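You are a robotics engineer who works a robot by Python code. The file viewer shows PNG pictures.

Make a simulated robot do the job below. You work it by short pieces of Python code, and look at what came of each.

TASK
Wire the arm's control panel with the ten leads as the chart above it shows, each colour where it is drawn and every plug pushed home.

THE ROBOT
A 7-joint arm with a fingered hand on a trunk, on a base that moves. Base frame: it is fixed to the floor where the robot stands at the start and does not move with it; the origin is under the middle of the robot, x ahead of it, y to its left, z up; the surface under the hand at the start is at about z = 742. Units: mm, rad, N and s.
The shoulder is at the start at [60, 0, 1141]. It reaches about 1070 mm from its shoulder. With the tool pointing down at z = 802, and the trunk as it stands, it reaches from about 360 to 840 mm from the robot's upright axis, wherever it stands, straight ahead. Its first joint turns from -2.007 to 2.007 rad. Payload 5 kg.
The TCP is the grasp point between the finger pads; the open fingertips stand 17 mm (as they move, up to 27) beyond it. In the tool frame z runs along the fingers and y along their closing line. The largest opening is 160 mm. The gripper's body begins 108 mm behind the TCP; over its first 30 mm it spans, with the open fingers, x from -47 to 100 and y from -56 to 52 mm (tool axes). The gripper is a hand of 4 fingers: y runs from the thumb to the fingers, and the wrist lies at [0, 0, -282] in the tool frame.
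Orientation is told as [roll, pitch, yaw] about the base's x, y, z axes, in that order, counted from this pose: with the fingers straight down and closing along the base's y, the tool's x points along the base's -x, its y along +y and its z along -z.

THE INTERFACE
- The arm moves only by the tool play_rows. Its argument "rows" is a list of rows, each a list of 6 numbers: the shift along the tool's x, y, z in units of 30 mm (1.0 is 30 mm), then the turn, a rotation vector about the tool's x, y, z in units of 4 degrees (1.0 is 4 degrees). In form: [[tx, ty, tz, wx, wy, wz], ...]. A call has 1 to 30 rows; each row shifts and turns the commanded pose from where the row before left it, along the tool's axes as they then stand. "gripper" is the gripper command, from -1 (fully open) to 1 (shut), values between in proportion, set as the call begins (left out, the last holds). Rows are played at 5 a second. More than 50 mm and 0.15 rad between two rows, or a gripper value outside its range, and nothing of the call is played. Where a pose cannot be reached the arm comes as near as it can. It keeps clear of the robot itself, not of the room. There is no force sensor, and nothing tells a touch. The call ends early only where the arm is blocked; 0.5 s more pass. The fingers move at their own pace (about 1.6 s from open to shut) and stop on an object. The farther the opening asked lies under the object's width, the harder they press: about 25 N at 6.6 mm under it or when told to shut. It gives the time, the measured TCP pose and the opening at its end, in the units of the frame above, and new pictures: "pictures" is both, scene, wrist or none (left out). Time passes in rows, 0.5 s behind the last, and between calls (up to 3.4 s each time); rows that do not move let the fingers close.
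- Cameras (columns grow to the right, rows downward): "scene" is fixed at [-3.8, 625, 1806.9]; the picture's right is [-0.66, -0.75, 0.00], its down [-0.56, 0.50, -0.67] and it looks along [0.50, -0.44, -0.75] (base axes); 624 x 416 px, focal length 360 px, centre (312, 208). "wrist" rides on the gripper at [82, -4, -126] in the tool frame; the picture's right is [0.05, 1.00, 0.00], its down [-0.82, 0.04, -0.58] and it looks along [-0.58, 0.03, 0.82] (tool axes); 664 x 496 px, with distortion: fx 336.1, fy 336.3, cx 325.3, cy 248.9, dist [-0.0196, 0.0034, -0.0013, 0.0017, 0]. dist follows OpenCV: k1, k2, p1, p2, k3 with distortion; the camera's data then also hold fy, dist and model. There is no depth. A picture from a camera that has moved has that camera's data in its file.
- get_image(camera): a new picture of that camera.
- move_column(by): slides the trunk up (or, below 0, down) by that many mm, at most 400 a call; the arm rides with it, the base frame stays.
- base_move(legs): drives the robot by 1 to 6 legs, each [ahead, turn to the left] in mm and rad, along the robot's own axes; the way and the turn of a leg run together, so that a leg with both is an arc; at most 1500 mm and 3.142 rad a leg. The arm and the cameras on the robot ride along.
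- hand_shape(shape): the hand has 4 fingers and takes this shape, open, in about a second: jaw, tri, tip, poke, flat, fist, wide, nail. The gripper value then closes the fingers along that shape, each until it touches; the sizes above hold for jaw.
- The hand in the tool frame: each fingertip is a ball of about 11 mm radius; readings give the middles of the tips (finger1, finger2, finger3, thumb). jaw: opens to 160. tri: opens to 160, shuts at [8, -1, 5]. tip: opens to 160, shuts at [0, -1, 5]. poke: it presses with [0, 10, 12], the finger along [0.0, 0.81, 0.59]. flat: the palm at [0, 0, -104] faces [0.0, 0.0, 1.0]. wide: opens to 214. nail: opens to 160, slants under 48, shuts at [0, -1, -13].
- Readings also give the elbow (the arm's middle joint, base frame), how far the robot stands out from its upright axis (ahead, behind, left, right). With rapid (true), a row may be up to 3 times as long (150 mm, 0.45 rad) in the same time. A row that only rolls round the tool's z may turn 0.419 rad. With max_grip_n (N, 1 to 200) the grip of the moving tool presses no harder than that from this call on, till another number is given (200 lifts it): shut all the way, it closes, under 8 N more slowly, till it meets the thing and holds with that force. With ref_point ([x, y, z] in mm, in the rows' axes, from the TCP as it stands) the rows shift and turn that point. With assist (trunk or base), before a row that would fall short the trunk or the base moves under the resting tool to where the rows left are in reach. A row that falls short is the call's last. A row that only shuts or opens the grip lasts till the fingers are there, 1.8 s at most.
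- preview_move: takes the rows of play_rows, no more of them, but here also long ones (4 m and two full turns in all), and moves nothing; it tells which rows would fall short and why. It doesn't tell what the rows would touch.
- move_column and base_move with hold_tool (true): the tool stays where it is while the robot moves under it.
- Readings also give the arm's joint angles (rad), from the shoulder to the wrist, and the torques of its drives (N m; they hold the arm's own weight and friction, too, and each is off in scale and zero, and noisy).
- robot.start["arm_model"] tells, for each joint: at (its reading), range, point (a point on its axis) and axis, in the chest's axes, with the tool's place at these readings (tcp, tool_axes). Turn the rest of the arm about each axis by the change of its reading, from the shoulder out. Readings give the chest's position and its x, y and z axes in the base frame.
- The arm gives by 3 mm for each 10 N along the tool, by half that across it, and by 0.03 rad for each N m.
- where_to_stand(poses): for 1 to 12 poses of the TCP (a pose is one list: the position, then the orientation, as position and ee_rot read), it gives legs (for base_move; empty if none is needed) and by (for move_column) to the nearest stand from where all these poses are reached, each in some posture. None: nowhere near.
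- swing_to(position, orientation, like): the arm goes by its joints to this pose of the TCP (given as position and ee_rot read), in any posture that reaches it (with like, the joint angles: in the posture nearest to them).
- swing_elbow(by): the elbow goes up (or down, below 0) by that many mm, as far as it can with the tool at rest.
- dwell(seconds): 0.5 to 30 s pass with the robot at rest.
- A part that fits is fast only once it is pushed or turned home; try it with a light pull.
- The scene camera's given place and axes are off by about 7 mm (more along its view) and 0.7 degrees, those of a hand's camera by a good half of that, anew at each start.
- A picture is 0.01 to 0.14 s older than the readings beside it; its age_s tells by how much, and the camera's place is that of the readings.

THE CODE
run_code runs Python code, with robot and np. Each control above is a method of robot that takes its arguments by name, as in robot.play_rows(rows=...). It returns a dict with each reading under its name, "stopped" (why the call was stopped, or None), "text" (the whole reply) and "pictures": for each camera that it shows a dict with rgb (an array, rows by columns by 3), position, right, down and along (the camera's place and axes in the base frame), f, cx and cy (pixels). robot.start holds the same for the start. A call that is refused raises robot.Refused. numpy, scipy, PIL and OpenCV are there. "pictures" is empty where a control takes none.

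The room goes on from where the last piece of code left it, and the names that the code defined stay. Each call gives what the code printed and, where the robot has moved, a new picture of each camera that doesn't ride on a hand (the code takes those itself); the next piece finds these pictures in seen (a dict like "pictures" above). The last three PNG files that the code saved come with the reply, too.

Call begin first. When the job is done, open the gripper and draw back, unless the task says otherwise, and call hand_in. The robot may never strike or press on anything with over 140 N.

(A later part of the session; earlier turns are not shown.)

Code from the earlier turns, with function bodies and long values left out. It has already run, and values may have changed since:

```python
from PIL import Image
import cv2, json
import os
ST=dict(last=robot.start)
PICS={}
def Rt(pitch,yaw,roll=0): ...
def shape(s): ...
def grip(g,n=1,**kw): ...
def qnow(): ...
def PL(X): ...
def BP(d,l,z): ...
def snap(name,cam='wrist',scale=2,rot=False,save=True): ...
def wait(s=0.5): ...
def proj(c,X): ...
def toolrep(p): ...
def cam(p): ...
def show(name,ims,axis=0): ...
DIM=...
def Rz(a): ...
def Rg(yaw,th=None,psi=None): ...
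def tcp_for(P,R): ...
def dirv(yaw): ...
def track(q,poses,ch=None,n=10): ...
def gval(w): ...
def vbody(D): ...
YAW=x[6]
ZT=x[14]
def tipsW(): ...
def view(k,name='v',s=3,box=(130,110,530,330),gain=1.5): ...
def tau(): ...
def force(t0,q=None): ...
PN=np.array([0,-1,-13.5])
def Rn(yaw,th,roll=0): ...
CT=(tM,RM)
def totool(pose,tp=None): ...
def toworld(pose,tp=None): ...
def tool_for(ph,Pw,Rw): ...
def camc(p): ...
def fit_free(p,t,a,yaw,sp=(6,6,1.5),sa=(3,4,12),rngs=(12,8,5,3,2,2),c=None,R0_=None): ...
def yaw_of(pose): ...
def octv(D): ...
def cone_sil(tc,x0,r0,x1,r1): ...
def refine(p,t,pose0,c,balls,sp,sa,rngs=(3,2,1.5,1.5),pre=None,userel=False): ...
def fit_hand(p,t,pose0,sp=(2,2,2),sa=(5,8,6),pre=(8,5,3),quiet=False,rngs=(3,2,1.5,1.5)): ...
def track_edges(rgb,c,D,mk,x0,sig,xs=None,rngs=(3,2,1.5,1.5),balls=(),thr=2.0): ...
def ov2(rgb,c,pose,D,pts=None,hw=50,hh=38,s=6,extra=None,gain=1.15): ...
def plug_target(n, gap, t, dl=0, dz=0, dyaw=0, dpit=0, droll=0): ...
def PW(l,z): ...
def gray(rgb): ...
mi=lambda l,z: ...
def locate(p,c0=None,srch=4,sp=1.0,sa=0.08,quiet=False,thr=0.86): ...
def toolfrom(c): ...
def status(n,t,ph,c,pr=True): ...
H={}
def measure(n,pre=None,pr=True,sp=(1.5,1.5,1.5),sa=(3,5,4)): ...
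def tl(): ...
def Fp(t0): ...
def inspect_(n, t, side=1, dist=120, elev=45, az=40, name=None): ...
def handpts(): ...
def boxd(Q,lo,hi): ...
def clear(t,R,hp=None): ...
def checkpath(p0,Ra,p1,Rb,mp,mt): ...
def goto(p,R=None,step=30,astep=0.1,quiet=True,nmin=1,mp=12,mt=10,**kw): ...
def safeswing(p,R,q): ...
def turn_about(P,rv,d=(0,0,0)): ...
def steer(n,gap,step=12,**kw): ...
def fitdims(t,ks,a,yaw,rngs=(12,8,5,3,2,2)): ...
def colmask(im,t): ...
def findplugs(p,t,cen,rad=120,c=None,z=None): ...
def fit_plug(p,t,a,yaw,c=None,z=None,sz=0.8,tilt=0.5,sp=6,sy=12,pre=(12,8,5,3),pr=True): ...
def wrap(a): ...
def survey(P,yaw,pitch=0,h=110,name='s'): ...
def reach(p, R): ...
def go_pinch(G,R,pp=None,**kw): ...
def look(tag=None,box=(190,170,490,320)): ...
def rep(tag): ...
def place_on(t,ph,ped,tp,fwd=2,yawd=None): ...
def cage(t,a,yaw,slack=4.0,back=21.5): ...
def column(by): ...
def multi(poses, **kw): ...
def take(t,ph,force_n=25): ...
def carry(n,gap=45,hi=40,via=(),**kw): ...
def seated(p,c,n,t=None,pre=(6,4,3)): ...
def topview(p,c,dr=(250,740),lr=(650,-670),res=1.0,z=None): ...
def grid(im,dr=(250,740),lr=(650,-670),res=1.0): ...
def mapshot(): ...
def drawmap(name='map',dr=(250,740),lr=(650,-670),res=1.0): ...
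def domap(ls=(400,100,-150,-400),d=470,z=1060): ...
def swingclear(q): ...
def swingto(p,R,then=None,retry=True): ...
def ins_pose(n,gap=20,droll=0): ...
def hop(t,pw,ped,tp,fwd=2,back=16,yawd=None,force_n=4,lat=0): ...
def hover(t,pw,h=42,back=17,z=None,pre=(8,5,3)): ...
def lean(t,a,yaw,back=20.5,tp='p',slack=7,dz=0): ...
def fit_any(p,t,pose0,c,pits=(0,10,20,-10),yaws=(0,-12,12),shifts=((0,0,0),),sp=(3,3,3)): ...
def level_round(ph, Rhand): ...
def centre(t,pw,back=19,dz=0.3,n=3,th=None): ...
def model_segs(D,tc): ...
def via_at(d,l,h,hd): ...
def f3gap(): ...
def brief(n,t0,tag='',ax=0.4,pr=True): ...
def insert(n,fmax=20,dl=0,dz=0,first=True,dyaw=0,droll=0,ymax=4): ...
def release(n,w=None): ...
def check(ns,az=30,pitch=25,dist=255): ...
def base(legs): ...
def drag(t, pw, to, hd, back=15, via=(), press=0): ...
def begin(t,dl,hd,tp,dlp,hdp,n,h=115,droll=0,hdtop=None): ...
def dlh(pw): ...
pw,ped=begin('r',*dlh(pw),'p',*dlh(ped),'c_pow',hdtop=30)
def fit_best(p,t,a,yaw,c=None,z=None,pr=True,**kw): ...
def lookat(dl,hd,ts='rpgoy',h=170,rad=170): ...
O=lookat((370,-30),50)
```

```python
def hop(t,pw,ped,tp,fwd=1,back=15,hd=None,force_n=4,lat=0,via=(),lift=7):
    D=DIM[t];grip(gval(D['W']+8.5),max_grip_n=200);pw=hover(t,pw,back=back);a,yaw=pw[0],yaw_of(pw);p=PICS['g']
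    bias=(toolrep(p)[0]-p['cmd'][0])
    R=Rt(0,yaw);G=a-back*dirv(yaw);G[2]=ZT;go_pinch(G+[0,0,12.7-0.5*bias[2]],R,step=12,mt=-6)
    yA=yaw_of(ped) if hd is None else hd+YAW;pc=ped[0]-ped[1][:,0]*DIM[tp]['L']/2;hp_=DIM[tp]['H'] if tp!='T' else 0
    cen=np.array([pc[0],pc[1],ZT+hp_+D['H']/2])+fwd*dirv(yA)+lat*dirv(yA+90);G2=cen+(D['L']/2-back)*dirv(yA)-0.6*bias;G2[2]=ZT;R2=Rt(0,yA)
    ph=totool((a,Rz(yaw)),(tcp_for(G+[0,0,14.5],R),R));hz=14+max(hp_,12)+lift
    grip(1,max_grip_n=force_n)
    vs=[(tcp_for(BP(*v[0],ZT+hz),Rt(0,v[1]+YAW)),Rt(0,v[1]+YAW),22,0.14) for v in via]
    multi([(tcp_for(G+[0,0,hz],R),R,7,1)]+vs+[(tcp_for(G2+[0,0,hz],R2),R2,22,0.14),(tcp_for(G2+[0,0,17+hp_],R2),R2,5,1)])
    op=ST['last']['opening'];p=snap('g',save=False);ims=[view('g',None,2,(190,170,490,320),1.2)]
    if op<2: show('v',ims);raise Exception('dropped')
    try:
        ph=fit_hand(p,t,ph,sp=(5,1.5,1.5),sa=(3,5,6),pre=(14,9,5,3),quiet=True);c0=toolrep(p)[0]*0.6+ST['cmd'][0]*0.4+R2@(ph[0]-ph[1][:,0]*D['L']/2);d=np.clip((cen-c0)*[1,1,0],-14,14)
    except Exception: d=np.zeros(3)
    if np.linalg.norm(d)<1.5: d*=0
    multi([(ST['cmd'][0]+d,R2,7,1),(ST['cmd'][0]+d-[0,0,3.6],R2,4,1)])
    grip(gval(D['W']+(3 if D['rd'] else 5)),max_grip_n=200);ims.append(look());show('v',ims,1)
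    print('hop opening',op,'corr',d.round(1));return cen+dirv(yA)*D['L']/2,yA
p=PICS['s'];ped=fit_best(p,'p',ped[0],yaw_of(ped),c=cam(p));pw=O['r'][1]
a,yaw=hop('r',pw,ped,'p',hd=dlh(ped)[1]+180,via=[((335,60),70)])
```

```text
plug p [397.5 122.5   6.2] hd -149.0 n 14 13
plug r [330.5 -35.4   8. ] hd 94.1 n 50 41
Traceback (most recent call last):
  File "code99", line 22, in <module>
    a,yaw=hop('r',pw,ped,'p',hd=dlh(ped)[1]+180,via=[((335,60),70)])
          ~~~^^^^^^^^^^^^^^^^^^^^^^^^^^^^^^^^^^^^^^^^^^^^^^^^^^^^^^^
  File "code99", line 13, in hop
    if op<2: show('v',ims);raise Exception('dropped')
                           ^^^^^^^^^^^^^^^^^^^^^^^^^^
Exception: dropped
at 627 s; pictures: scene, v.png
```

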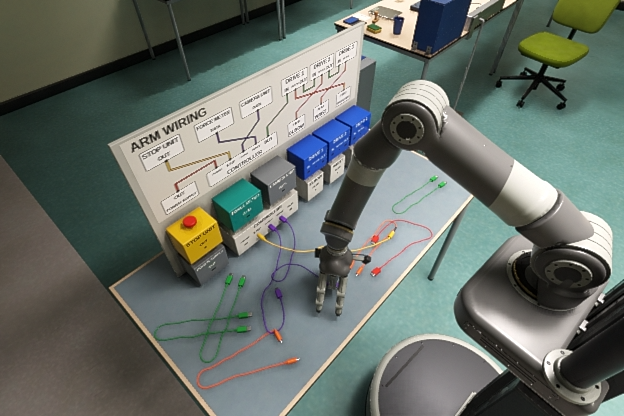

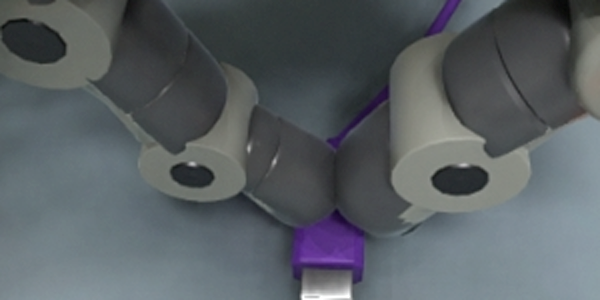

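```python
def toshape(s):
    if ST['last']['shape']!=s:
        if ST['cmd'][0][2]<ZT+52: goto(np.r_[ST['cmd'][0][:2],ZT+55],mt=-18,step=18)
        shape(s)
def nailpick(t,pw,back=14,roll=0,flip=False,force_n=5,open_=10):
    D=DIM[t];toshape('nail');grip(gval(D['W']+open_),max_grip_n=200);fl=180 if flip else 0
    a,yaw=pw[0],yaw_of(pw);R=Rt(0,yaw+fl);G=a-back*dirv(yaw);G[2]=ZT
    if np.linalg.norm((ST['cmd'][0]-G)[:2])>25 and ST['cmd'][0][2]<ZT+50: goto(np.r_[ST['cmd'][0][:2],ZT+55],mt=-18)
    go_pinch(G+[0,0,48]+8*dirv(yaw+fl),R,PN);p=snap('g',save=False);pw=fit_best(p,t,a,yaw,sp=3,sy=5,pre=(8,5,3));a,yaw=pw[0],yaw_of(pw)
    bias=toolrep(p)[0]-p['cmd'][0];R=Rn(yaw+fl,0,roll);G=a-back*dirv(yaw);G[2]=ZT
    go_pinch(G+[0,0,22],R,PN,mt=-3);t0=tau();go_pinch(G+[0,0,10.2-0.5*bias[2]],R,PN,step=6,mt=-8);h=(tipsW()[[0,1,3],2]-ZT).round(1);F=force(t0)[2]
    ph=totool((a,Rz(yaw)),(G+[0,0,12.3]-R@PN,R));i0=look()
    grip(1,max_grip_n=force_n);go_pinch(G+[0,0,44],R,PN,step=8,mt=-20);op=ST['last']['opening'];i1=look();print('nail h',h,'F %.0f'%F,'opening',op)
    ST['ims']=[i0,i1]
    if op<2: show('v',ST['ims'],1);raise Exception('missed')
    H.update(t=t,ph=fit_hand(PICS['g'],t,ph,sp=(3,2,1.5),sa=(3,5,6),pre=(10,7,4),quiet=True),flip=flip)
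def nailto(cen,hd,h,**kw):
    ph=H['ph'];D=DIM[H['t']];R=Rt(0,hd+YAW-yaw_of((0,Rt(0,0)@ph[1])));ch=ph[0]-ph[1][:,0]*D['L']/2
    return np.r_[cen[:2],ZT+h]-R@ch,R
def nailcarry(pts,h=40):
    for dl,hd in pts: goto(*nailto(BP(*dl,0),hd,h),step=16,astep=0.08,mt=0)
    if ST['last']['opening']<2: raise Exception('dropped')
def nailplace(ped,tp,hd=None,fwd=1,slack=9):
    t=H['t'];D=DIM[t];hd=dlh(ped)[1] if hd is None else hd;yA=hd+YAW;hp_=DIM[tp]['H'];zc=hp_+D['H']/2
    cen=ped[0]-ped[1][:,0]*DIM[tp]['L']/2
    goto(*nailto(cen+18*dirv(yA)+14*dirv(yA-90),hd,zc+28),step=16,astep=0.08,mt=0);p=snap('g',save=False)
    if ST['last']['opening']<2: raise Exception('dropped')
    H['ph']=fit_hand(p,t,H['ph'],sp=(3,1.5,1.5),sa=(3,5,6),pre=(8,5,3),quiet=True)
    try: ped=fit_best(p,tp,ped[0],yaw_of(ped),sp=2.5,sy=3,pre=(6,4,3));cen=ped[0]-ped[1][:,0]*DIM[tp]['L']/2
    except Exception: print('pedestal hidden');cen=cen-0.6*(toolrep(p)[0]-p['cmd'][0])
    bz=0.6*(toolrep(p)[0]-p['cmd'][0])[2];cen=cen+fwd*dirv(yA)
    goto(*nailto(cen-14*dirv(yA),hd,zc+12),step=16,mt=-8);goto(*nailto(cen,hd,zc+4-bz),step=7,mt=-15);goto(*nailto(cen,hd,zc-0.3-bz),step=2.5,mt=-15)
    i0=look();grip(gval(D['W']+slack),max_grip_n=200);i1=look();goto(ST['cmd'][0]+[0,0,34],step=12,mt=-15);ST['ims']+=[i0,i1]
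    show('v',[np.hstack(ST['ims'][:2]),np.hstack(ST['ims'][2:4])]);return np.r_[(cen+dirv(yA)*D['L']/2)[:2],ZT+zc],yA
O=lookat((340,0),90,'r',h=130,rad=70)
```

```text
plug r [338.6   7.2   6.5] hd 82.9 n 32 25
at 633 s; pictures: scene, s.png
```

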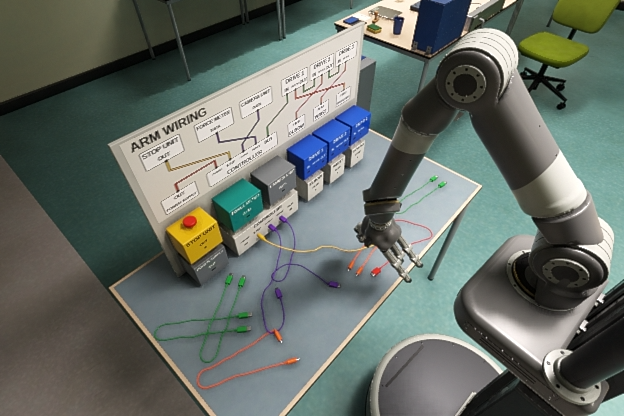

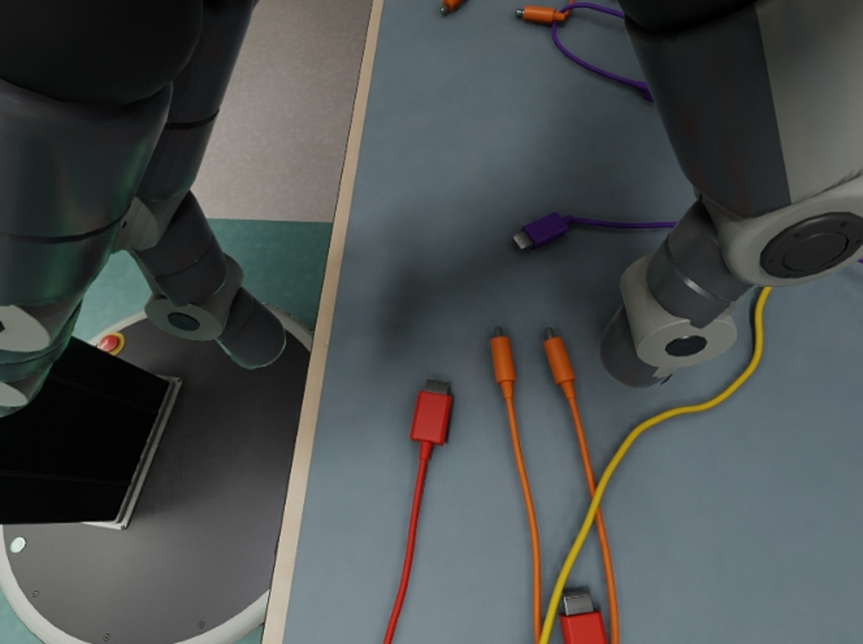

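```python
pw=O['r'][0];nailpick('r',pw,roll=-1.5)
nailcarry([((345,70),65),((372,105),35)])
a,yaw=nailplace(ped,'p',hd=dlh(ped)[1]+180,fwd=0)
```

```text
plug r [336.2   5.8   5.9] hd 83.0 n 50 42
nail h [ 6.  10.7 13. ] F 10 opening 16.7
plug p [396.8 121.1   6. ] hd -149.0 n 45 32
at 654 s; pictures: scene, v.png
```

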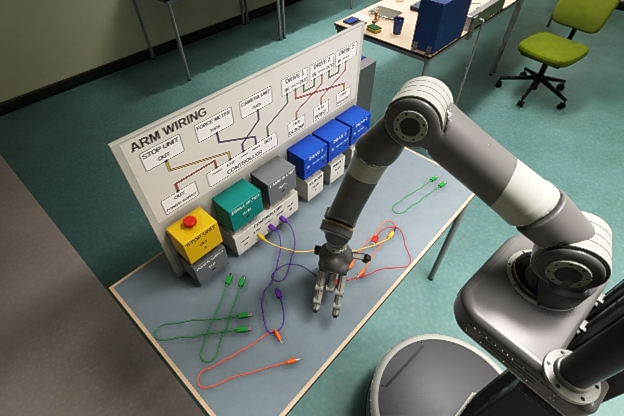

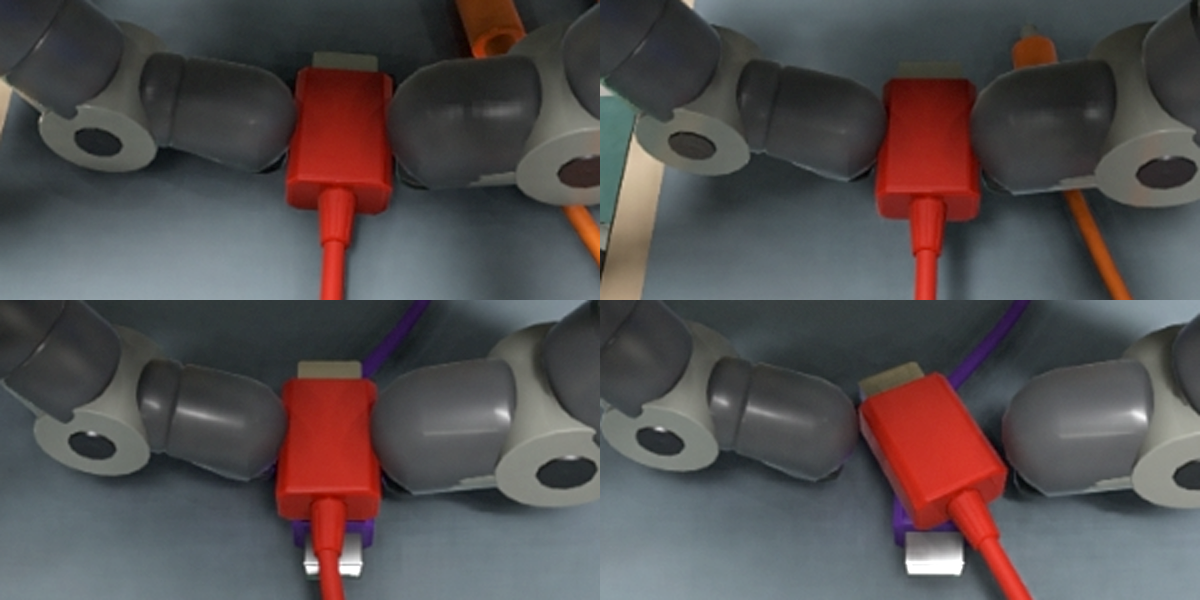

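```python
def findtop(p,t,a,yaw,zc,c):
    fs=[f for f in findplugs(p,t,a,45,c,zc) if np.linalg.norm((f[0]-a)[:2])<28 and abs(wrap(f[1]-yaw))<70];best=None
    cen=a-DIM[t]['L']/2*dirv(yaw)
    for f in fs+[(cen+DIM[t]['L']/2*dirv(yaw+d),yaw+d) for d in(0,-15,15,-30,30)]:
        try: pose=fit_plug(p,t,*f,c=c,z=zc,sz=1.2,tilt=2,sp=4,sy=10,pr=False)
        except Exception: continue
        sc=ST['info']['nin']-0.55*ST['info']['n']
        if best is None or sc>best[0]+1: best=(sc,pose,ST['info'],ST['ov'])
        if ST['info']['nin']>0.78*ST['info']['n'] and ST['info']['n']>25: break
    _,pose,info,ST['ov']=best;print('top',(PL(pose[0])-[0,0,ZT]).round(1),'hd %.1f'%dlh(pose)[1],'pitch %.1f'%np.degrees(np.arcsin(pose[1][2,0])),info['n'],info['nin'])
    if info['nin']<0.5*info['n'] or pose[0][2]<zc-4.5: show('v',[ST['ov']]);view('g','v2',2,gain=1.2);raise Exception('top plug not found')
    return pose
def regrasp(t,a,yaw,tp,back=19.5,n=None,droll=0):
    D=DIM[t];zc=ZT+DIM[tp]['H']+D['H']/2;toshape('tip');grip(gval(D['W']+22),max_grip_n=200)
    go_pinch(np.r_[(a-5*dirv(yaw))[:2],ZT+62],Rt(0,yaw));p=snap('g',save=False);pw=findtop(p,t,a,yaw,zc,camc(p));o0=cv2.resize(ST['ov'],(395,300),interpolation=cv2.INTER_AREA)
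    yaw=yaw_of(pw);R=Rg(yaw);G=pw[0]-back*pw[1][:,0];G[2]=zc+0.3;grip(gval(D['W']+12))
    if n:
        pi_,Ri=ins_pose(n,95,droll);then=[(tcp_for(G,R),R),(tcp_for(G+[0,0,60],R),R),(pi_+[0,0,30],Ri),ins_pose(n,-10,droll)];tr=track(qnow(),[(tcp_for(G+[0,0,40],R),R)]+then)
        if not tr or tr[0]<0.15 or max(x[1] for x in tr[2])>1.65 or max(abs(x[2]) for x in tr[2])>1.0:
            goto(ST['cmd'][0]+[0,0,70]);swingto(tcp_for(G+[0,0,115],R),R,then=then)
    go_pinch(G+[0,0,40],R);go_pinch(G+[0,0,13],R,step=14,mt=0);p=snap('g',save=False)
    pw=fit_plug(p,t,pw[0],yaw,z=zc,sp=2.5,sy=3,tilt=2.5,sz=1.5,pre=(10,7,4),pr=False)
    yaw=yaw_of(pw);R=Rg(yaw);G=pw[0]-back*pw[1][:,0]+[0,0,0.8];go_pinch(G,R,step=7,mt=-5)
    for i in range(3):
        p=snap('g',save=False);tp_,Rp=ST['cmd'];T=tp_+np.array(p['tips'])@Rp.T
        pw,x,info=refine(p,t,pw,camc(p),[(T[1],11.3),(T[3],13.3)],(1.5,2,2),(1.5,2.5,3),pre=(6,4))
        ph=totool(pw,ST['cmd']);T=(np.array(p['tips'])-ph[0])@ph[1];e=np.array([-back,-1.0,0.3])-(T[1]+T[3])/2
        print('tips',T[[1,3]].round(1).tolist(),info['n'],info['nin'])
        if (abs(e[0])<1.6 and abs(e[1])<1.6 and abs(e[2])<1.0) or i==2: break
        goto(ST['cmd'][0]+0.8*pw[1]@np.clip(e,-4,4),mt=-5)
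    show('v',[o0,view('g',None,2,(220,170,460,320),1.2),cv2.resize(ST['ov'],(395,300),interpolation=cv2.INTER_AREA)],1);return pw,ph
pw,ph=regrasp('r',a,yaw+25,'p',n='c_pow')
```

```text
top [415.5 139.7  19.7] hd 57.3 pitch 1.8 48 41
tips [[-22.1, 26.8, 3.3], [-18.1, -27.2, -0.5]] 39 30
tips [[-22.5, 26.6, 2.7], [-18.4, -27.4, -1.0]] 42 30
at 665 s; pictures: scene, v.png
```

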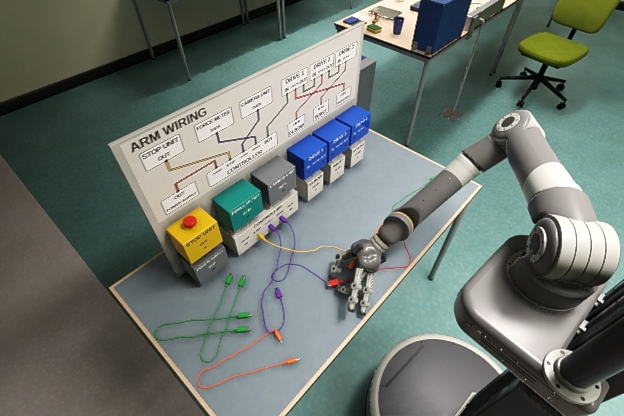

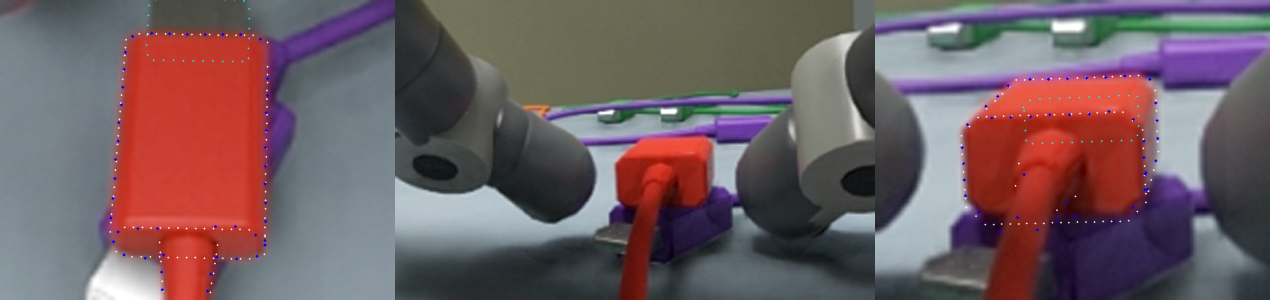

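```python
take('r',ph);carry('c_pow',gap=35,hi=70,via=[via_at(470,170,200,45),via_at(590,220,190,15)]);show('v',[ST['ov'],cv2.resize(view('g',None,1,(30,60,630,400),1.2),(805,456))],1)
```

```text
opening 16.5
hand d [ 3.3  0.4  0.6  1.1 -1.4  2.4] sd [0.6 0.1 0.1 0.5 0.2 0.4] n 34 24 mad 0.21 tips [[-24.4, 18.2, 0.8], [-22.7, -19.6, -0.2], [-8.1, 94.2, 29.3]]
q [-0.14  1.27  0.42  1.63  0.73 -0.73 -1.97]
hand d [-2.2 -0.4  0.5  1.4  0.8 -0.7] sd [0.6 0.1 0.1 0.4 0.2 0.6] n 34 25 mad 0.21 tips [[-22.5, 18.5, -0.2], [-21.4, -19.5, 0.2], [-6.3, 95.5, 27.0]]
nloc 14 tip rel socket (in,left,up) [-38.39  -0.89   0.27] roll,pitch,yaw [ 1.6 -0.7 -0.6]
at 677 s; pictures: scene, v.png
```

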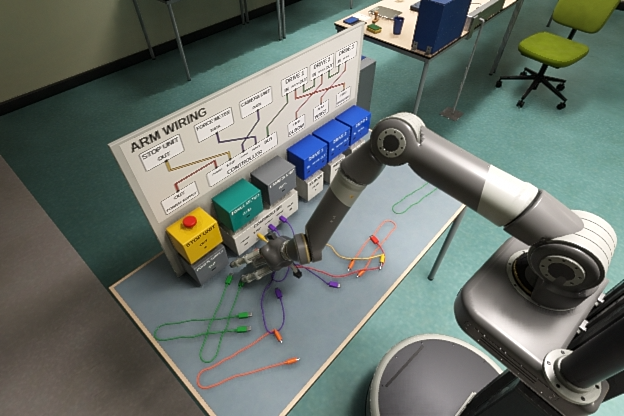

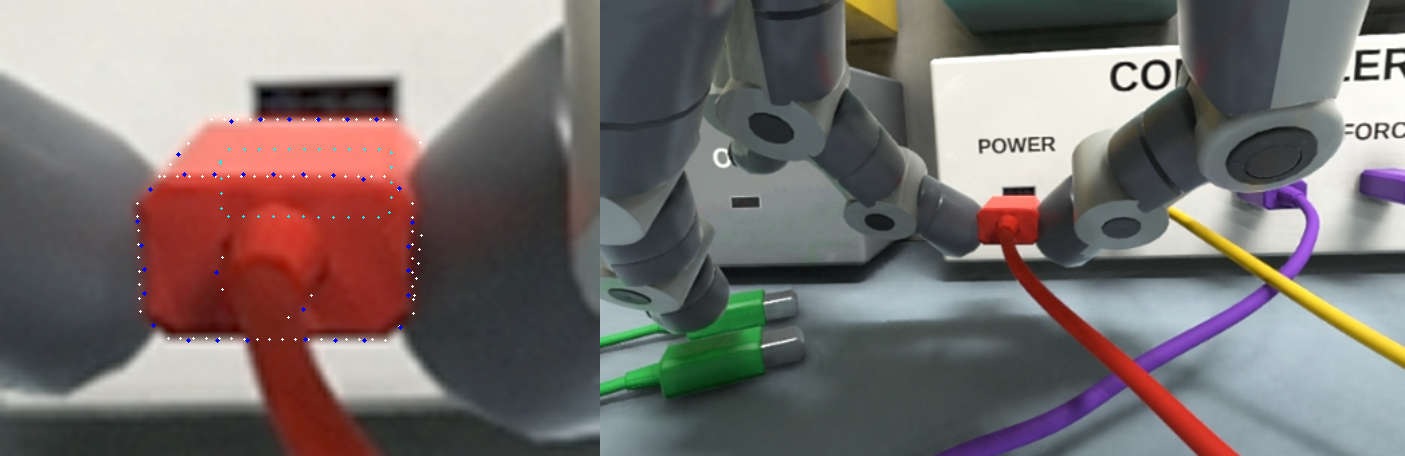

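```python
def finish(n,az=30,others=(),**kw):
    r_=insert(n,**kw)
    if r_ is False or r_<DIM[H['t']]['tl']-3.5: view('g','v',2,(130,150,530,330),1.2);print('NOT HOME',r_);return False
    release(n);check([n]+list(others),az=az);return True
finish('c_pow',others=['c_stop'])
```

```text
s tip [-8.7 -0.6 -0.5] py [ 0.1 -0.5] F 0 lag -0.4 gx -21.9 f3 13 n 9
3 tip [-0.6 -0.4 -0. ] py [ 0.1 -0.8] F -3 lag -0.3 gx -21.9 f3 5 n 7
4 tip [ 1.1 -0.  -0.3] py [ 0.1 -0.4] F -4 lag -0.6 gx -21.9 f3 3 n 8
5 tip [ 2.1  0.1 -0.2] py [ 0.2 -0.4] F -6 lag -1.8 gx -21.9 f3 2 n 9
6 tip [ 3.9  0.3 -0.3] py [-0.3 -0.5] F -8 lag -2.9 gx -22.8 f3 1 n 9
7 tip [ 5.4  0.3 -0.3] py [0.2 0.4] F -8 lag -3.9 gx -23.1 f3 2 n 7
8 tip [ 6.4  0.5 -0.3] py [0.9 1. ] F -12 lag -5.0 gx -23.2 f3 2 n 7
9 tip [ 6.8  0.7 -0.3] py [0.3 1.9] F -15 lag -6.7 gx -23.1 f3 3 n 6
10 tip [10.3  1.7 -0.4] py [-0.2  3.4] F -11 lag -5.3 gx -23.1 f3 1 n 6
11 tip [10.7  1.7 -0.2] py [0.6 2.7] F -14 lag -7.1 gx -23.1 f3 1 n 7
12 tip [10.3  0.9 -0.1] py [1.2 1.3] F -20 lag -9.1 gx -22.4 f3 0 n 8
c_pow seated d [-0.2  0.1 -0.1 -0.8 -0.3  0.1] sd 0.3 33 28
c_stop seated d [-0.8 -0.3 -0.  -0.  -2.1 -0.5] sd 0.3 35 30
at 696 s; pictures: scene, v.png
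```

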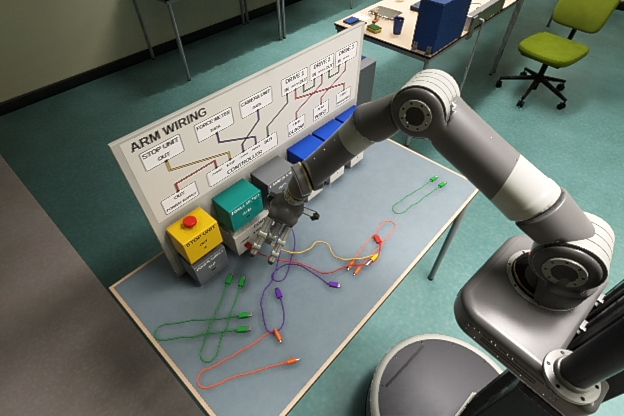

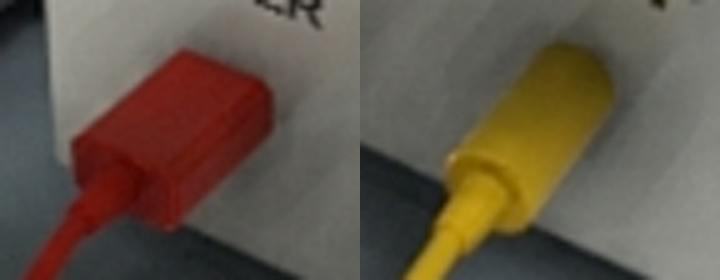

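```python
domap(ls=(330,80,-170),d=450,z=980)
```

```text
swung [-0.64  0.83  0.06  1.47 -0.33  1.29 -1.65] cost 2.0
at 711 s; pictures: scene, map.png
```

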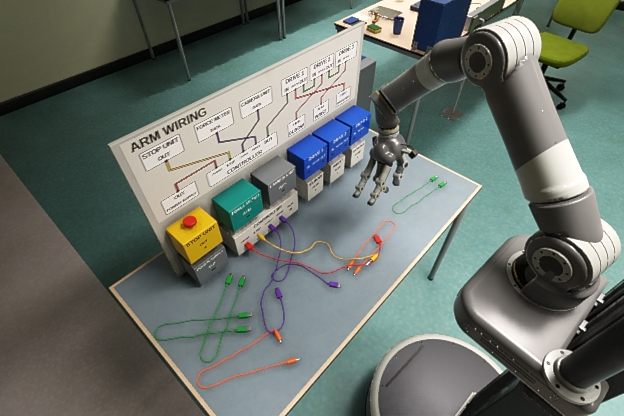

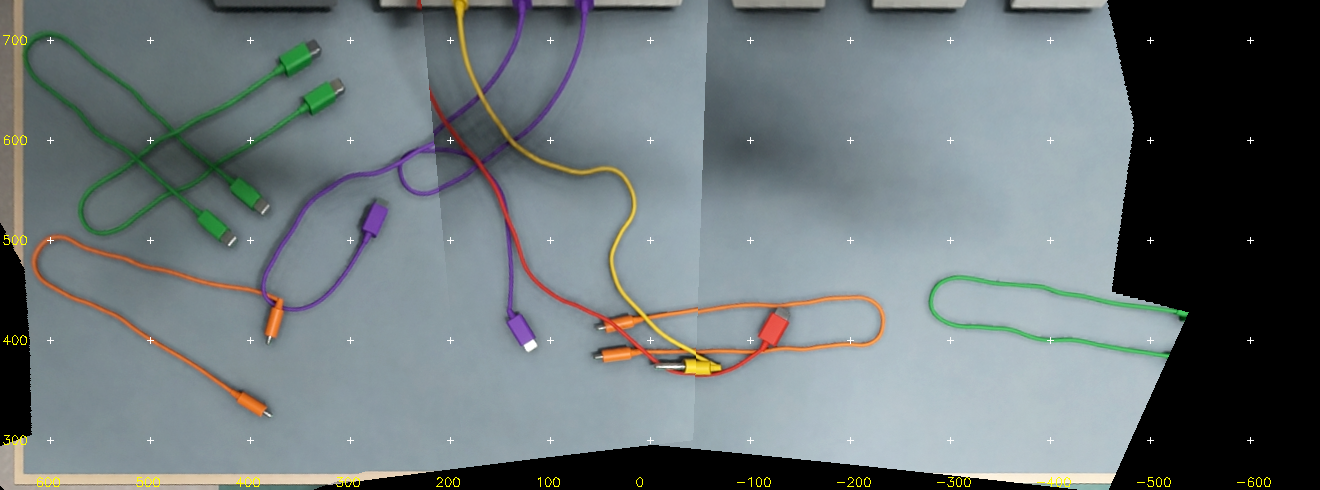

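```python
O=lookat((410,-110),-28,'ry',h=110,rad=100)
```

```text
plug r [ 423.2 -128.9    6.3] hd -29.5 n 36 29
plug y [370.7 -32.    6.7] hd 89.7 n 20 16
at 714 s; pictures: scene, s.png
```

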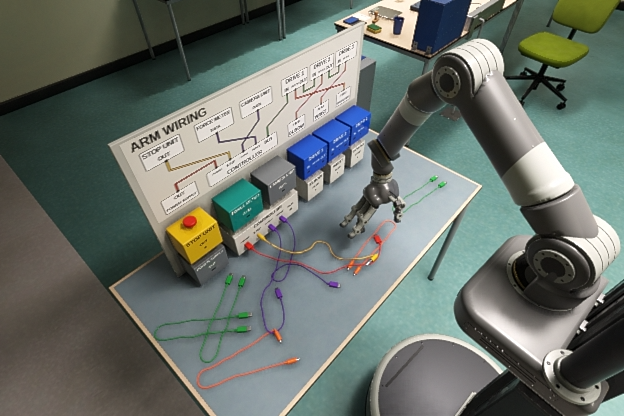

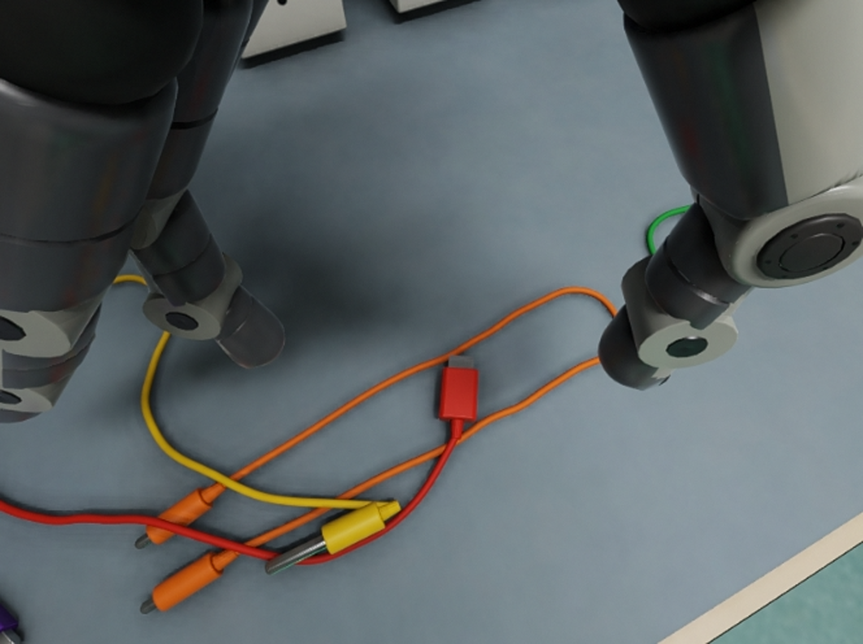

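```python
nailpick('r',O['r'][0],back=16.5,roll=-1.5)
goto(*nailto(BP(430,-100,0),-10,150),step=14,mt=0)
nailcarry([((430,80),20),((420,250),10)],h=170);nailcarry([((450,300),-20)],h=110)
p=snap('g',rot=True,scale=1.3);fs=findplugs(p,'p',BP(530,272,ZT),60);print([(PL(f[0]),f[1]-YAW) for f in fs],ST['last']['opening'],qnow())
```

```text
plug r [ 422.3 -129.3    7.4] hd -29.1 n 50 41
nail h [10.4  9.3 13.8] F 9 opening 11.9
[] 11.9 [-0.79  0.95 -0.18  1.66  0.12  0.65 -0.99]
at 734 s; pictures: scene, g.png
```

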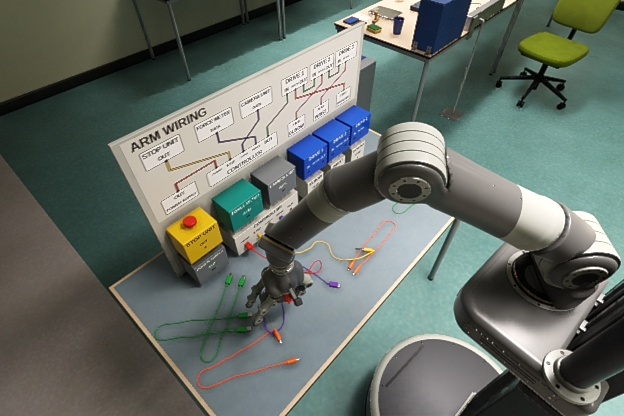

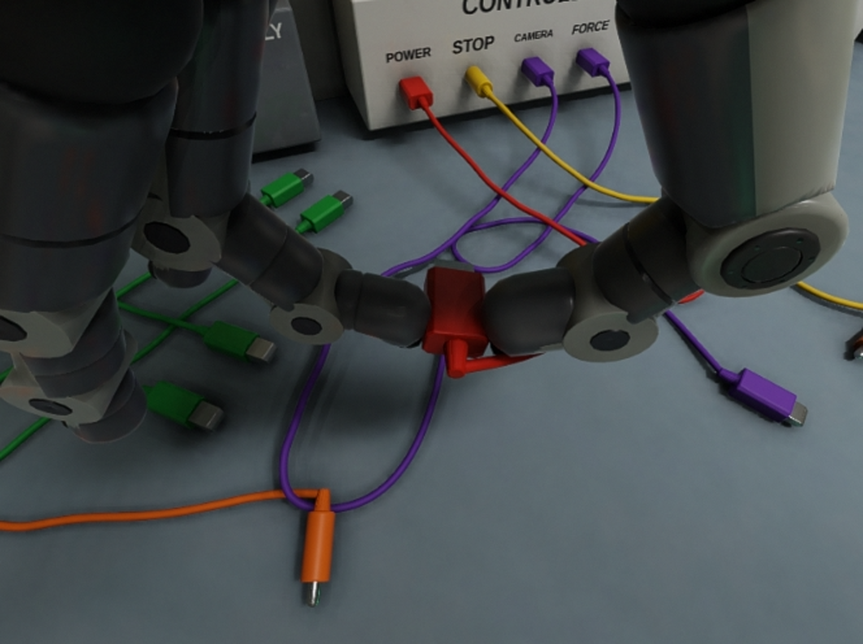

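```python
nailcarry([((535,235),-20)],h=62);p=snap('g',save=False)
ped=fit_best(p,'p',BP(536,272,ZT+6),YAW-22,c=cam(p),sp=5,sy=10)
H['ph']=fit_any(p,'r',H['ph'],CT,pits=(0,-10,10),yaws=(0,));o=ST['ov']
show('v',[o,cv2.resize(view('g',None,1,(30,40,630,380),1.2),(805,456))],1)
```

```text
plug p [530.9 271.    8.3] hd -23.6 n 47 37
any [ -19.8   -2.4 -745.3] rpy [-168.2    0.9  177. ] 39 32 tips [[-19.5, 19.6, 4.5], [-19.9, -17.5, 12.6]]
at 736 s; pictures: scene, v.png
```

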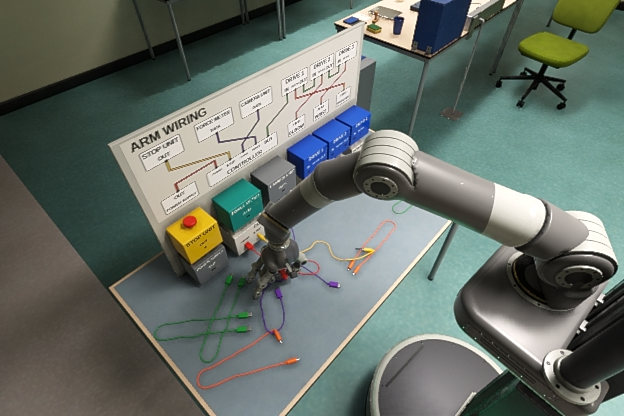

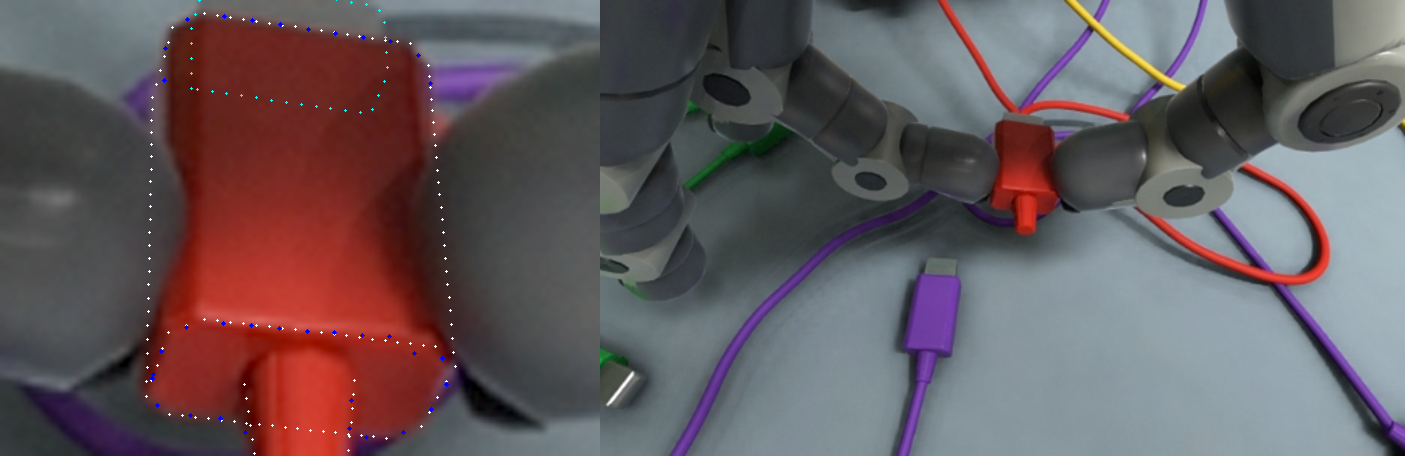

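```python
nailcarry([((440,265),-22),((375,290),-22)],h=48);nailcarry([((470,290),-23)],h=36)
i=view(snap('g',save=False) and 'g',None,1,(30,0,630,380),1.2);show('v2',[i])
def nailplace(ped,tp,hd=None,fwd=1,slack=9,peek=True):
    t=H['t'];D=DIM[t];hd=dlh(ped)[1] if hd is None else hd;yA=hd+YAW;hp_=DIM[tp]['H'];zc=hp_+D['H']/2
    cen=ped[0]-ped[1][:,0]*DIM[tp]['L']/2
    goto(*(nailto(cen+14*dirv(yA)+14*dirv(yA-90),hd,zc+28) if peek else nailto(cen-30*dirv(yA),hd,zc+14)),step=16,astep=0.08,mt=-5);p=snap('g',save=False)
    if ST['last']['opening']<2: raise Exception('dropped')
    H['ph']=fit_hand(p,t,H['ph'],sp=(3,1.5,1.5),sa=(3,5,6),pre=(8,5,3),quiet=True);ok=False
    if peek:
        try: ped=fit_best(p,tp,ped[0],yaw_of(ped),sp=2.5,sy=3,pre=(6,4,3));cen=ped[0]-ped[1][:,0]*DIM[tp]['L']/2;ok=True
        except Exception: print('pedestal hidden')
    if not ok: cen=cen-0.6*(toolrep(p)[0]-p['cmd'][0])
    bz=0.6*(toolrep(p)[0]-p['cmd'][0])[2];cen=cen+fwd*dirv(yA)
    goto(*nailto(cen-14*dirv(yA),hd,zc+10),step=16,mt=-10);goto(*nailto(cen,hd,zc+4-bz),step=7,mt=-15);goto(*nailto(cen,hd,zc-0.3-bz),step=2.5,mt=-15)
    i0=look();grip(gval(D['W']+slack),max_grip_n=200);i1=look();goto(ST['cmd'][0]+[0,0,34],step=12,mt=-15);ST['ims']=ST['ims'][:2]+[i0,i1]
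    show('v',[i0,i1],1);return np.r_[(cen+dirv(yA)*D['L']/2)[:2],ZT+zc],yA
```

```text
at 741 s; pictures: scene, v2.png
```

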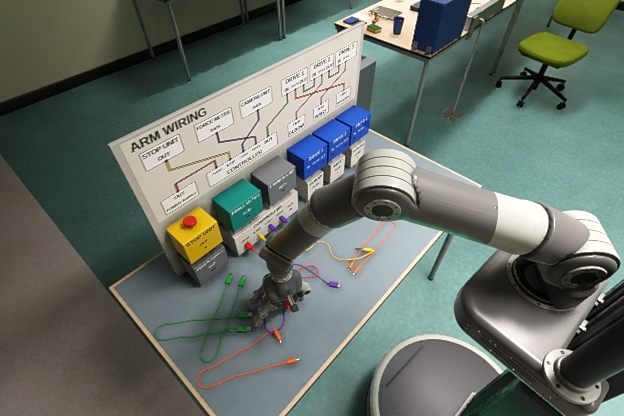

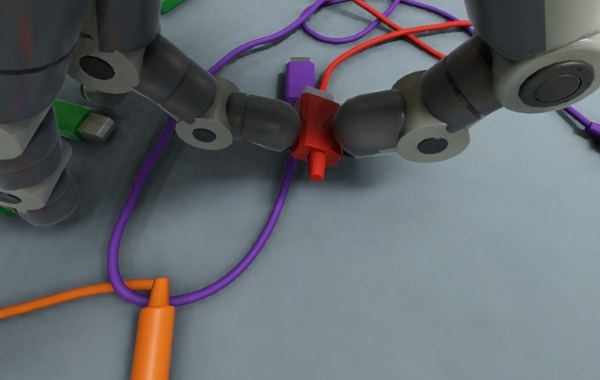

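```python
nailcarry([((440,230),-80),((420,165),-149)],h=70);nailcarry([((375,130),-149)],h=62)
p=snap('g',save=False);view('g','v2',1,(30,0,630,380),1.2)
ped=fit_best(p,'p',BP(397,122,ZT+6),YAW-149,c=cam(p),sp=5,sy=10)
H['ph']=fit_any(p,'r',H['ph'],CT,pits=(0,-10,10),yaws=(0,));print(qnow())
```

```text
plug p [397.4 122.6   8.6] hd -148.5 n 47 40
any [ -18.8   -4.1 -742.9] rpy [-153.1    0.8 -179.7] 42 32 tips [[-18.5, 20.5, 0.5], [-17.7, -11.3, 18.3]]
[-0.83  0.99 -0.48  2.05  1.11  0.49  0.21]
at 749 s; pictures: scene, v2.png
```

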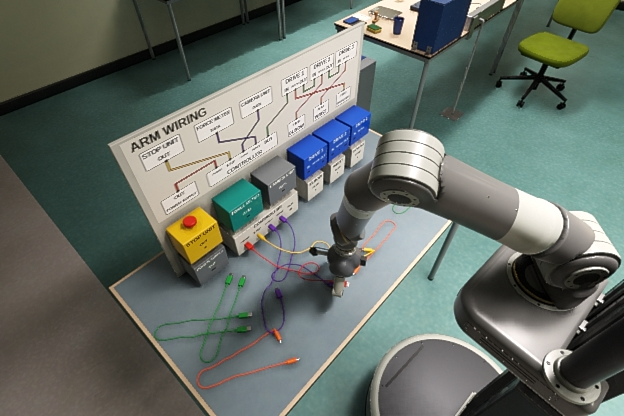

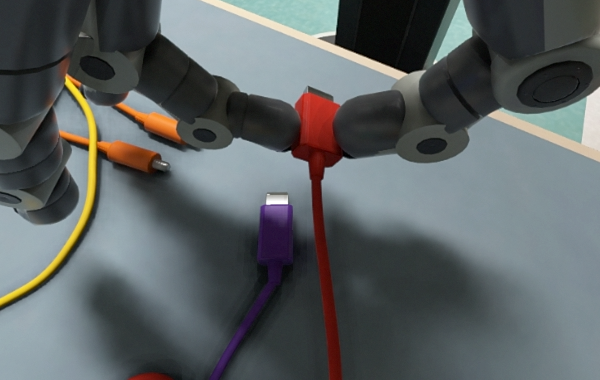

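```python
def nailplace(ped,tp,hd=None,fwd=1,slack=9,peek=True):
    t=H['t'];D=DIM[t];hd=dlh(ped)[1] if hd is None else hd;yA=hd+YAW;hp_=DIM[tp]['H'];zc=hp_+D['H']/2
    cen=ped[0]-ped[1][:,0]*DIM[tp]['L']/2
    goto(*(nailto(cen+18*dirv(yA)+16*dirv(yA-90),hd,zc+34) if peek else nailto(cen-30*dirv(yA),hd,zc+18)),step=16,astep=0.08,mt=-5);p=snap('g',save=False)
    if ST['last']['opening']<2: raise Exception('dropped')
    H['ph']=fit_hand(p,t,H['ph'],sp=(3,1.5,1.5),sa=(6,5,6),pre=(8,5,3),quiet=True);ok=False
    if peek:
        try: ped=fit_best(p,tp,ped[0],yaw_of(ped),sp=2.5,sy=3,pre=(6,4,3));cen=ped[0]-ped[1][:,0]*DIM[tp]['L']/2;ok=True
        except Exception: print('pedestal hidden');os.path.exists('bad.png') and os.remove('bad.png')
    if not ok: cen=cen-0.6*(toolrep(p)[0]-p['cmd'][0])
    Rw=nailto(cen,hd,zc)[1]@H['ph'][1];low=-((vbody(D)+[D['L']/2,0,0])@Rw.T)[:,2].min();roll=0 if D['rd'] else np.degrees(np.arcsin(Rw[2,1]))
    zl=hp_+max(D['H']/2,low-0.5);bz=0.6*(toolrep(p)[0]-p['cmd'][0])[2];cen=cen+fwd*dirv(yA)-0.06*roll*dirv(yA+90);print('roll %.0f low %.1f'%(roll,low))
    goto(*nailto(cen-14*dirv(yA),hd,zl+10),step=16,mt=-10);goto(*nailto(cen,hd,zl+4-bz),step=7,mt=-15);goto(*nailto(cen,hd,zl-0.3-bz),step=2.5,mt=-15)
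    i0=look();grip(gval(D['W']+slack),max_grip_n=200);i1=look();goto(ST['cmd'][0]+[0,0,34],step=12,mt=-15);ST['ims']=ST['ims'][:2]+[i0,i1]
    show('pl',[i0,i1],1);return np.r_[(cen+dirv(yA)*D['L']/2)[:2],ZT+zc],yA
a,yaw=nailplace(ped,'p',fwd=0,slack=7)
pw,ph=regrasp('r',a,yaw,'p',n='ps')
```

```text
plug p [399.4 122.    8.1] hd -148.7 n 46 35
roll 28 low 9.1
top [404.5 120.6  18.9] hd -133.1 pitch -2.1 48 43
tips [[-20.5, 25.7, 1.9], [-20.9, -28.6, -0.7]] 38 30
at 764 s; pictures: scene, pl.png, v.png
```

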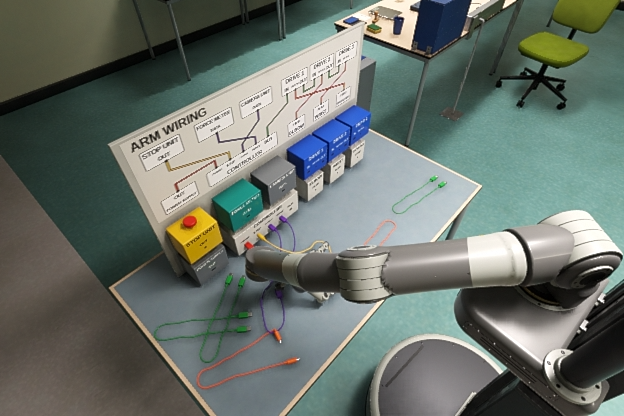

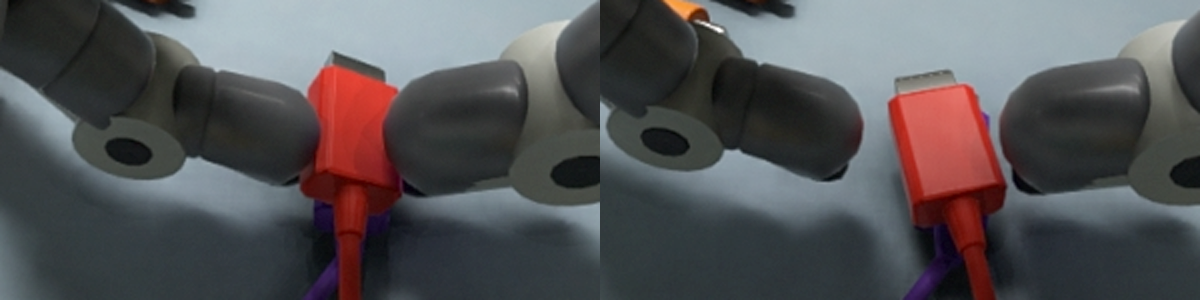

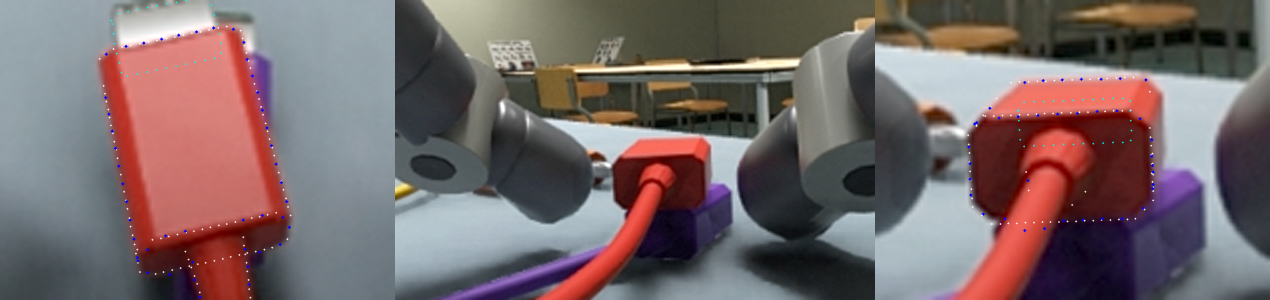

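```python
def both(): show('v',[ST['ov'],cv2.resize(view('g',None,1,(30,40,630,380),1.2),(805,456))],1)
take('r',ph);carry('ps',gap=35,hi=70,via=[via_at(370,170,150,-115),via_at(340,330,170,-60),via_at(500,385,170,-10)]);both()
```

```text
opening 16.2
hand d [ 1.3 -2.   0.8  1.  -0.4 -0.2] sd [0.6 0.1 0.1 0.5 0.2 0.5] n 34 27 mad 0.19 tips [[-22.7, 17.6, 0.5], [-22.8, -18.9, 0.4], [-4.9, 95.0, 30.0]]
q [-1.24  1.52 -0.8   1.37 -0.44 -0.18  0.22]
hand d [-1.4  0.3  0.5  1.6  5.1  0.6] sd [0.6 0.1 0.1 0.4 0.2 1.2] n 31 26 mad 0.08 tips [[-21.1, 17.4, -0.5], [-21.6, -19.2, 0.3], [-5.0, 95.3, 28.3]]
nloc 14 tip rel socket (in,left,up) [-39.34  -0.2   -1.09] roll,pitch,yaw [ 1.4 -5.2  0.6]
at 781 s; pictures: scene, v.png
```

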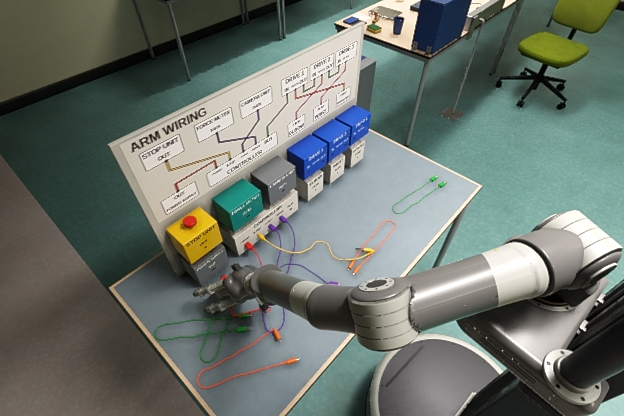

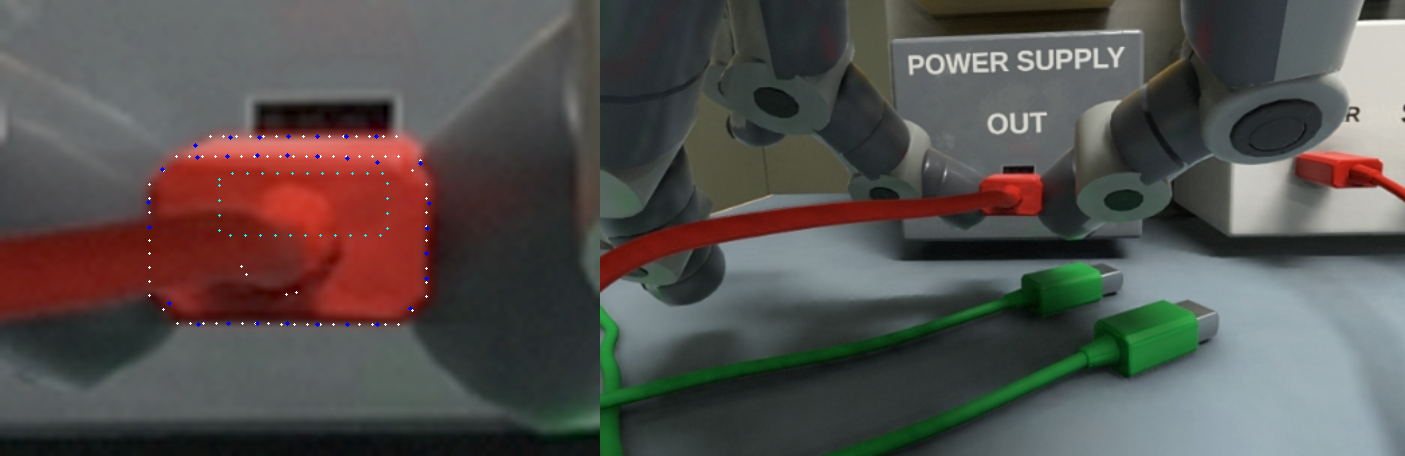

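```python
r_=insert('ps');print(qnow());snap('g',rot=True,scale=1.2)
p=robot.get_image(camera='scene')['pictures']['scene'];Image.fromarray(p['rgb'][230:370,160:330]).resize((850,700),Image.LANCZOS).save('sn.png')
```

```text
s tip [-7.8  0.9  0.5] py [0.1 0.9] F 0 lag -2.2 gx -21.6 f3 12 n 15
2 tip [-1.9  0.3 -0. ] py [0.1 1.2] F -1 lag -2.4 gx -21.7 f3 6 n 16
3 tip [ 0.9 -0.5  0.7] py [0.2 1.4] F -1 lag -1.7 gx -21.7 f3 3 n 15
4 tip [2.  0.4 0.2] py [0.  0.6] F -4 lag -2.8 gx -21.5 f3 2 n 15
5 tip [3.8 1.  0.3] py [0.7 1.1] F -6 lag -3.2 gx -21.5 f3 0 n 16
6 tip [4.7 1.6 0.2] py [-0.2  2.4] F -6 lag -4.3 gx -21.4 f3 1 n 16
7 tip [5.7 1.8 0.2] py [-0.   3.7] F -9 lag -5.2 gx -21.2 f3 2 n 15
8 tip [ 6.   1.8 -0.4] py [-3.8  4.7] F -11 lag -5.1 gx -19.1 f3 1 n 14
9 tip [ 6.8  0.9 -1.5] py [-5.6  3.8] F -11 lag -5.7 gx -18.2 f3 1 n 14
10 tip [ 5.8  1.4 -1.8] py [-6.2  4.2] F -14 lag -7.5 gx -16.8 f3 0 n 14
11 tip [ 5.6  0.3 -2. ] py [-6.3  1.7] F -16 lag -9.2 gx -16.1 f3 -0 n 14
12 tip [ 6.  -4.8  0.2] py [-2.5 -7.2] F -19 lag -10.8 gx -15.9 f3 -1 n 14
13 tip [ 6.  -5.4  0.5] py [-2.  -8.3] F -25 lag -12.7 gx -16.1 f3 -1 n 14
[-1.18  1.64 -0.9   1.21 -0.38 -0.22  0.21]
at 795 s; pictures: scene, g.png, sn.png
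```

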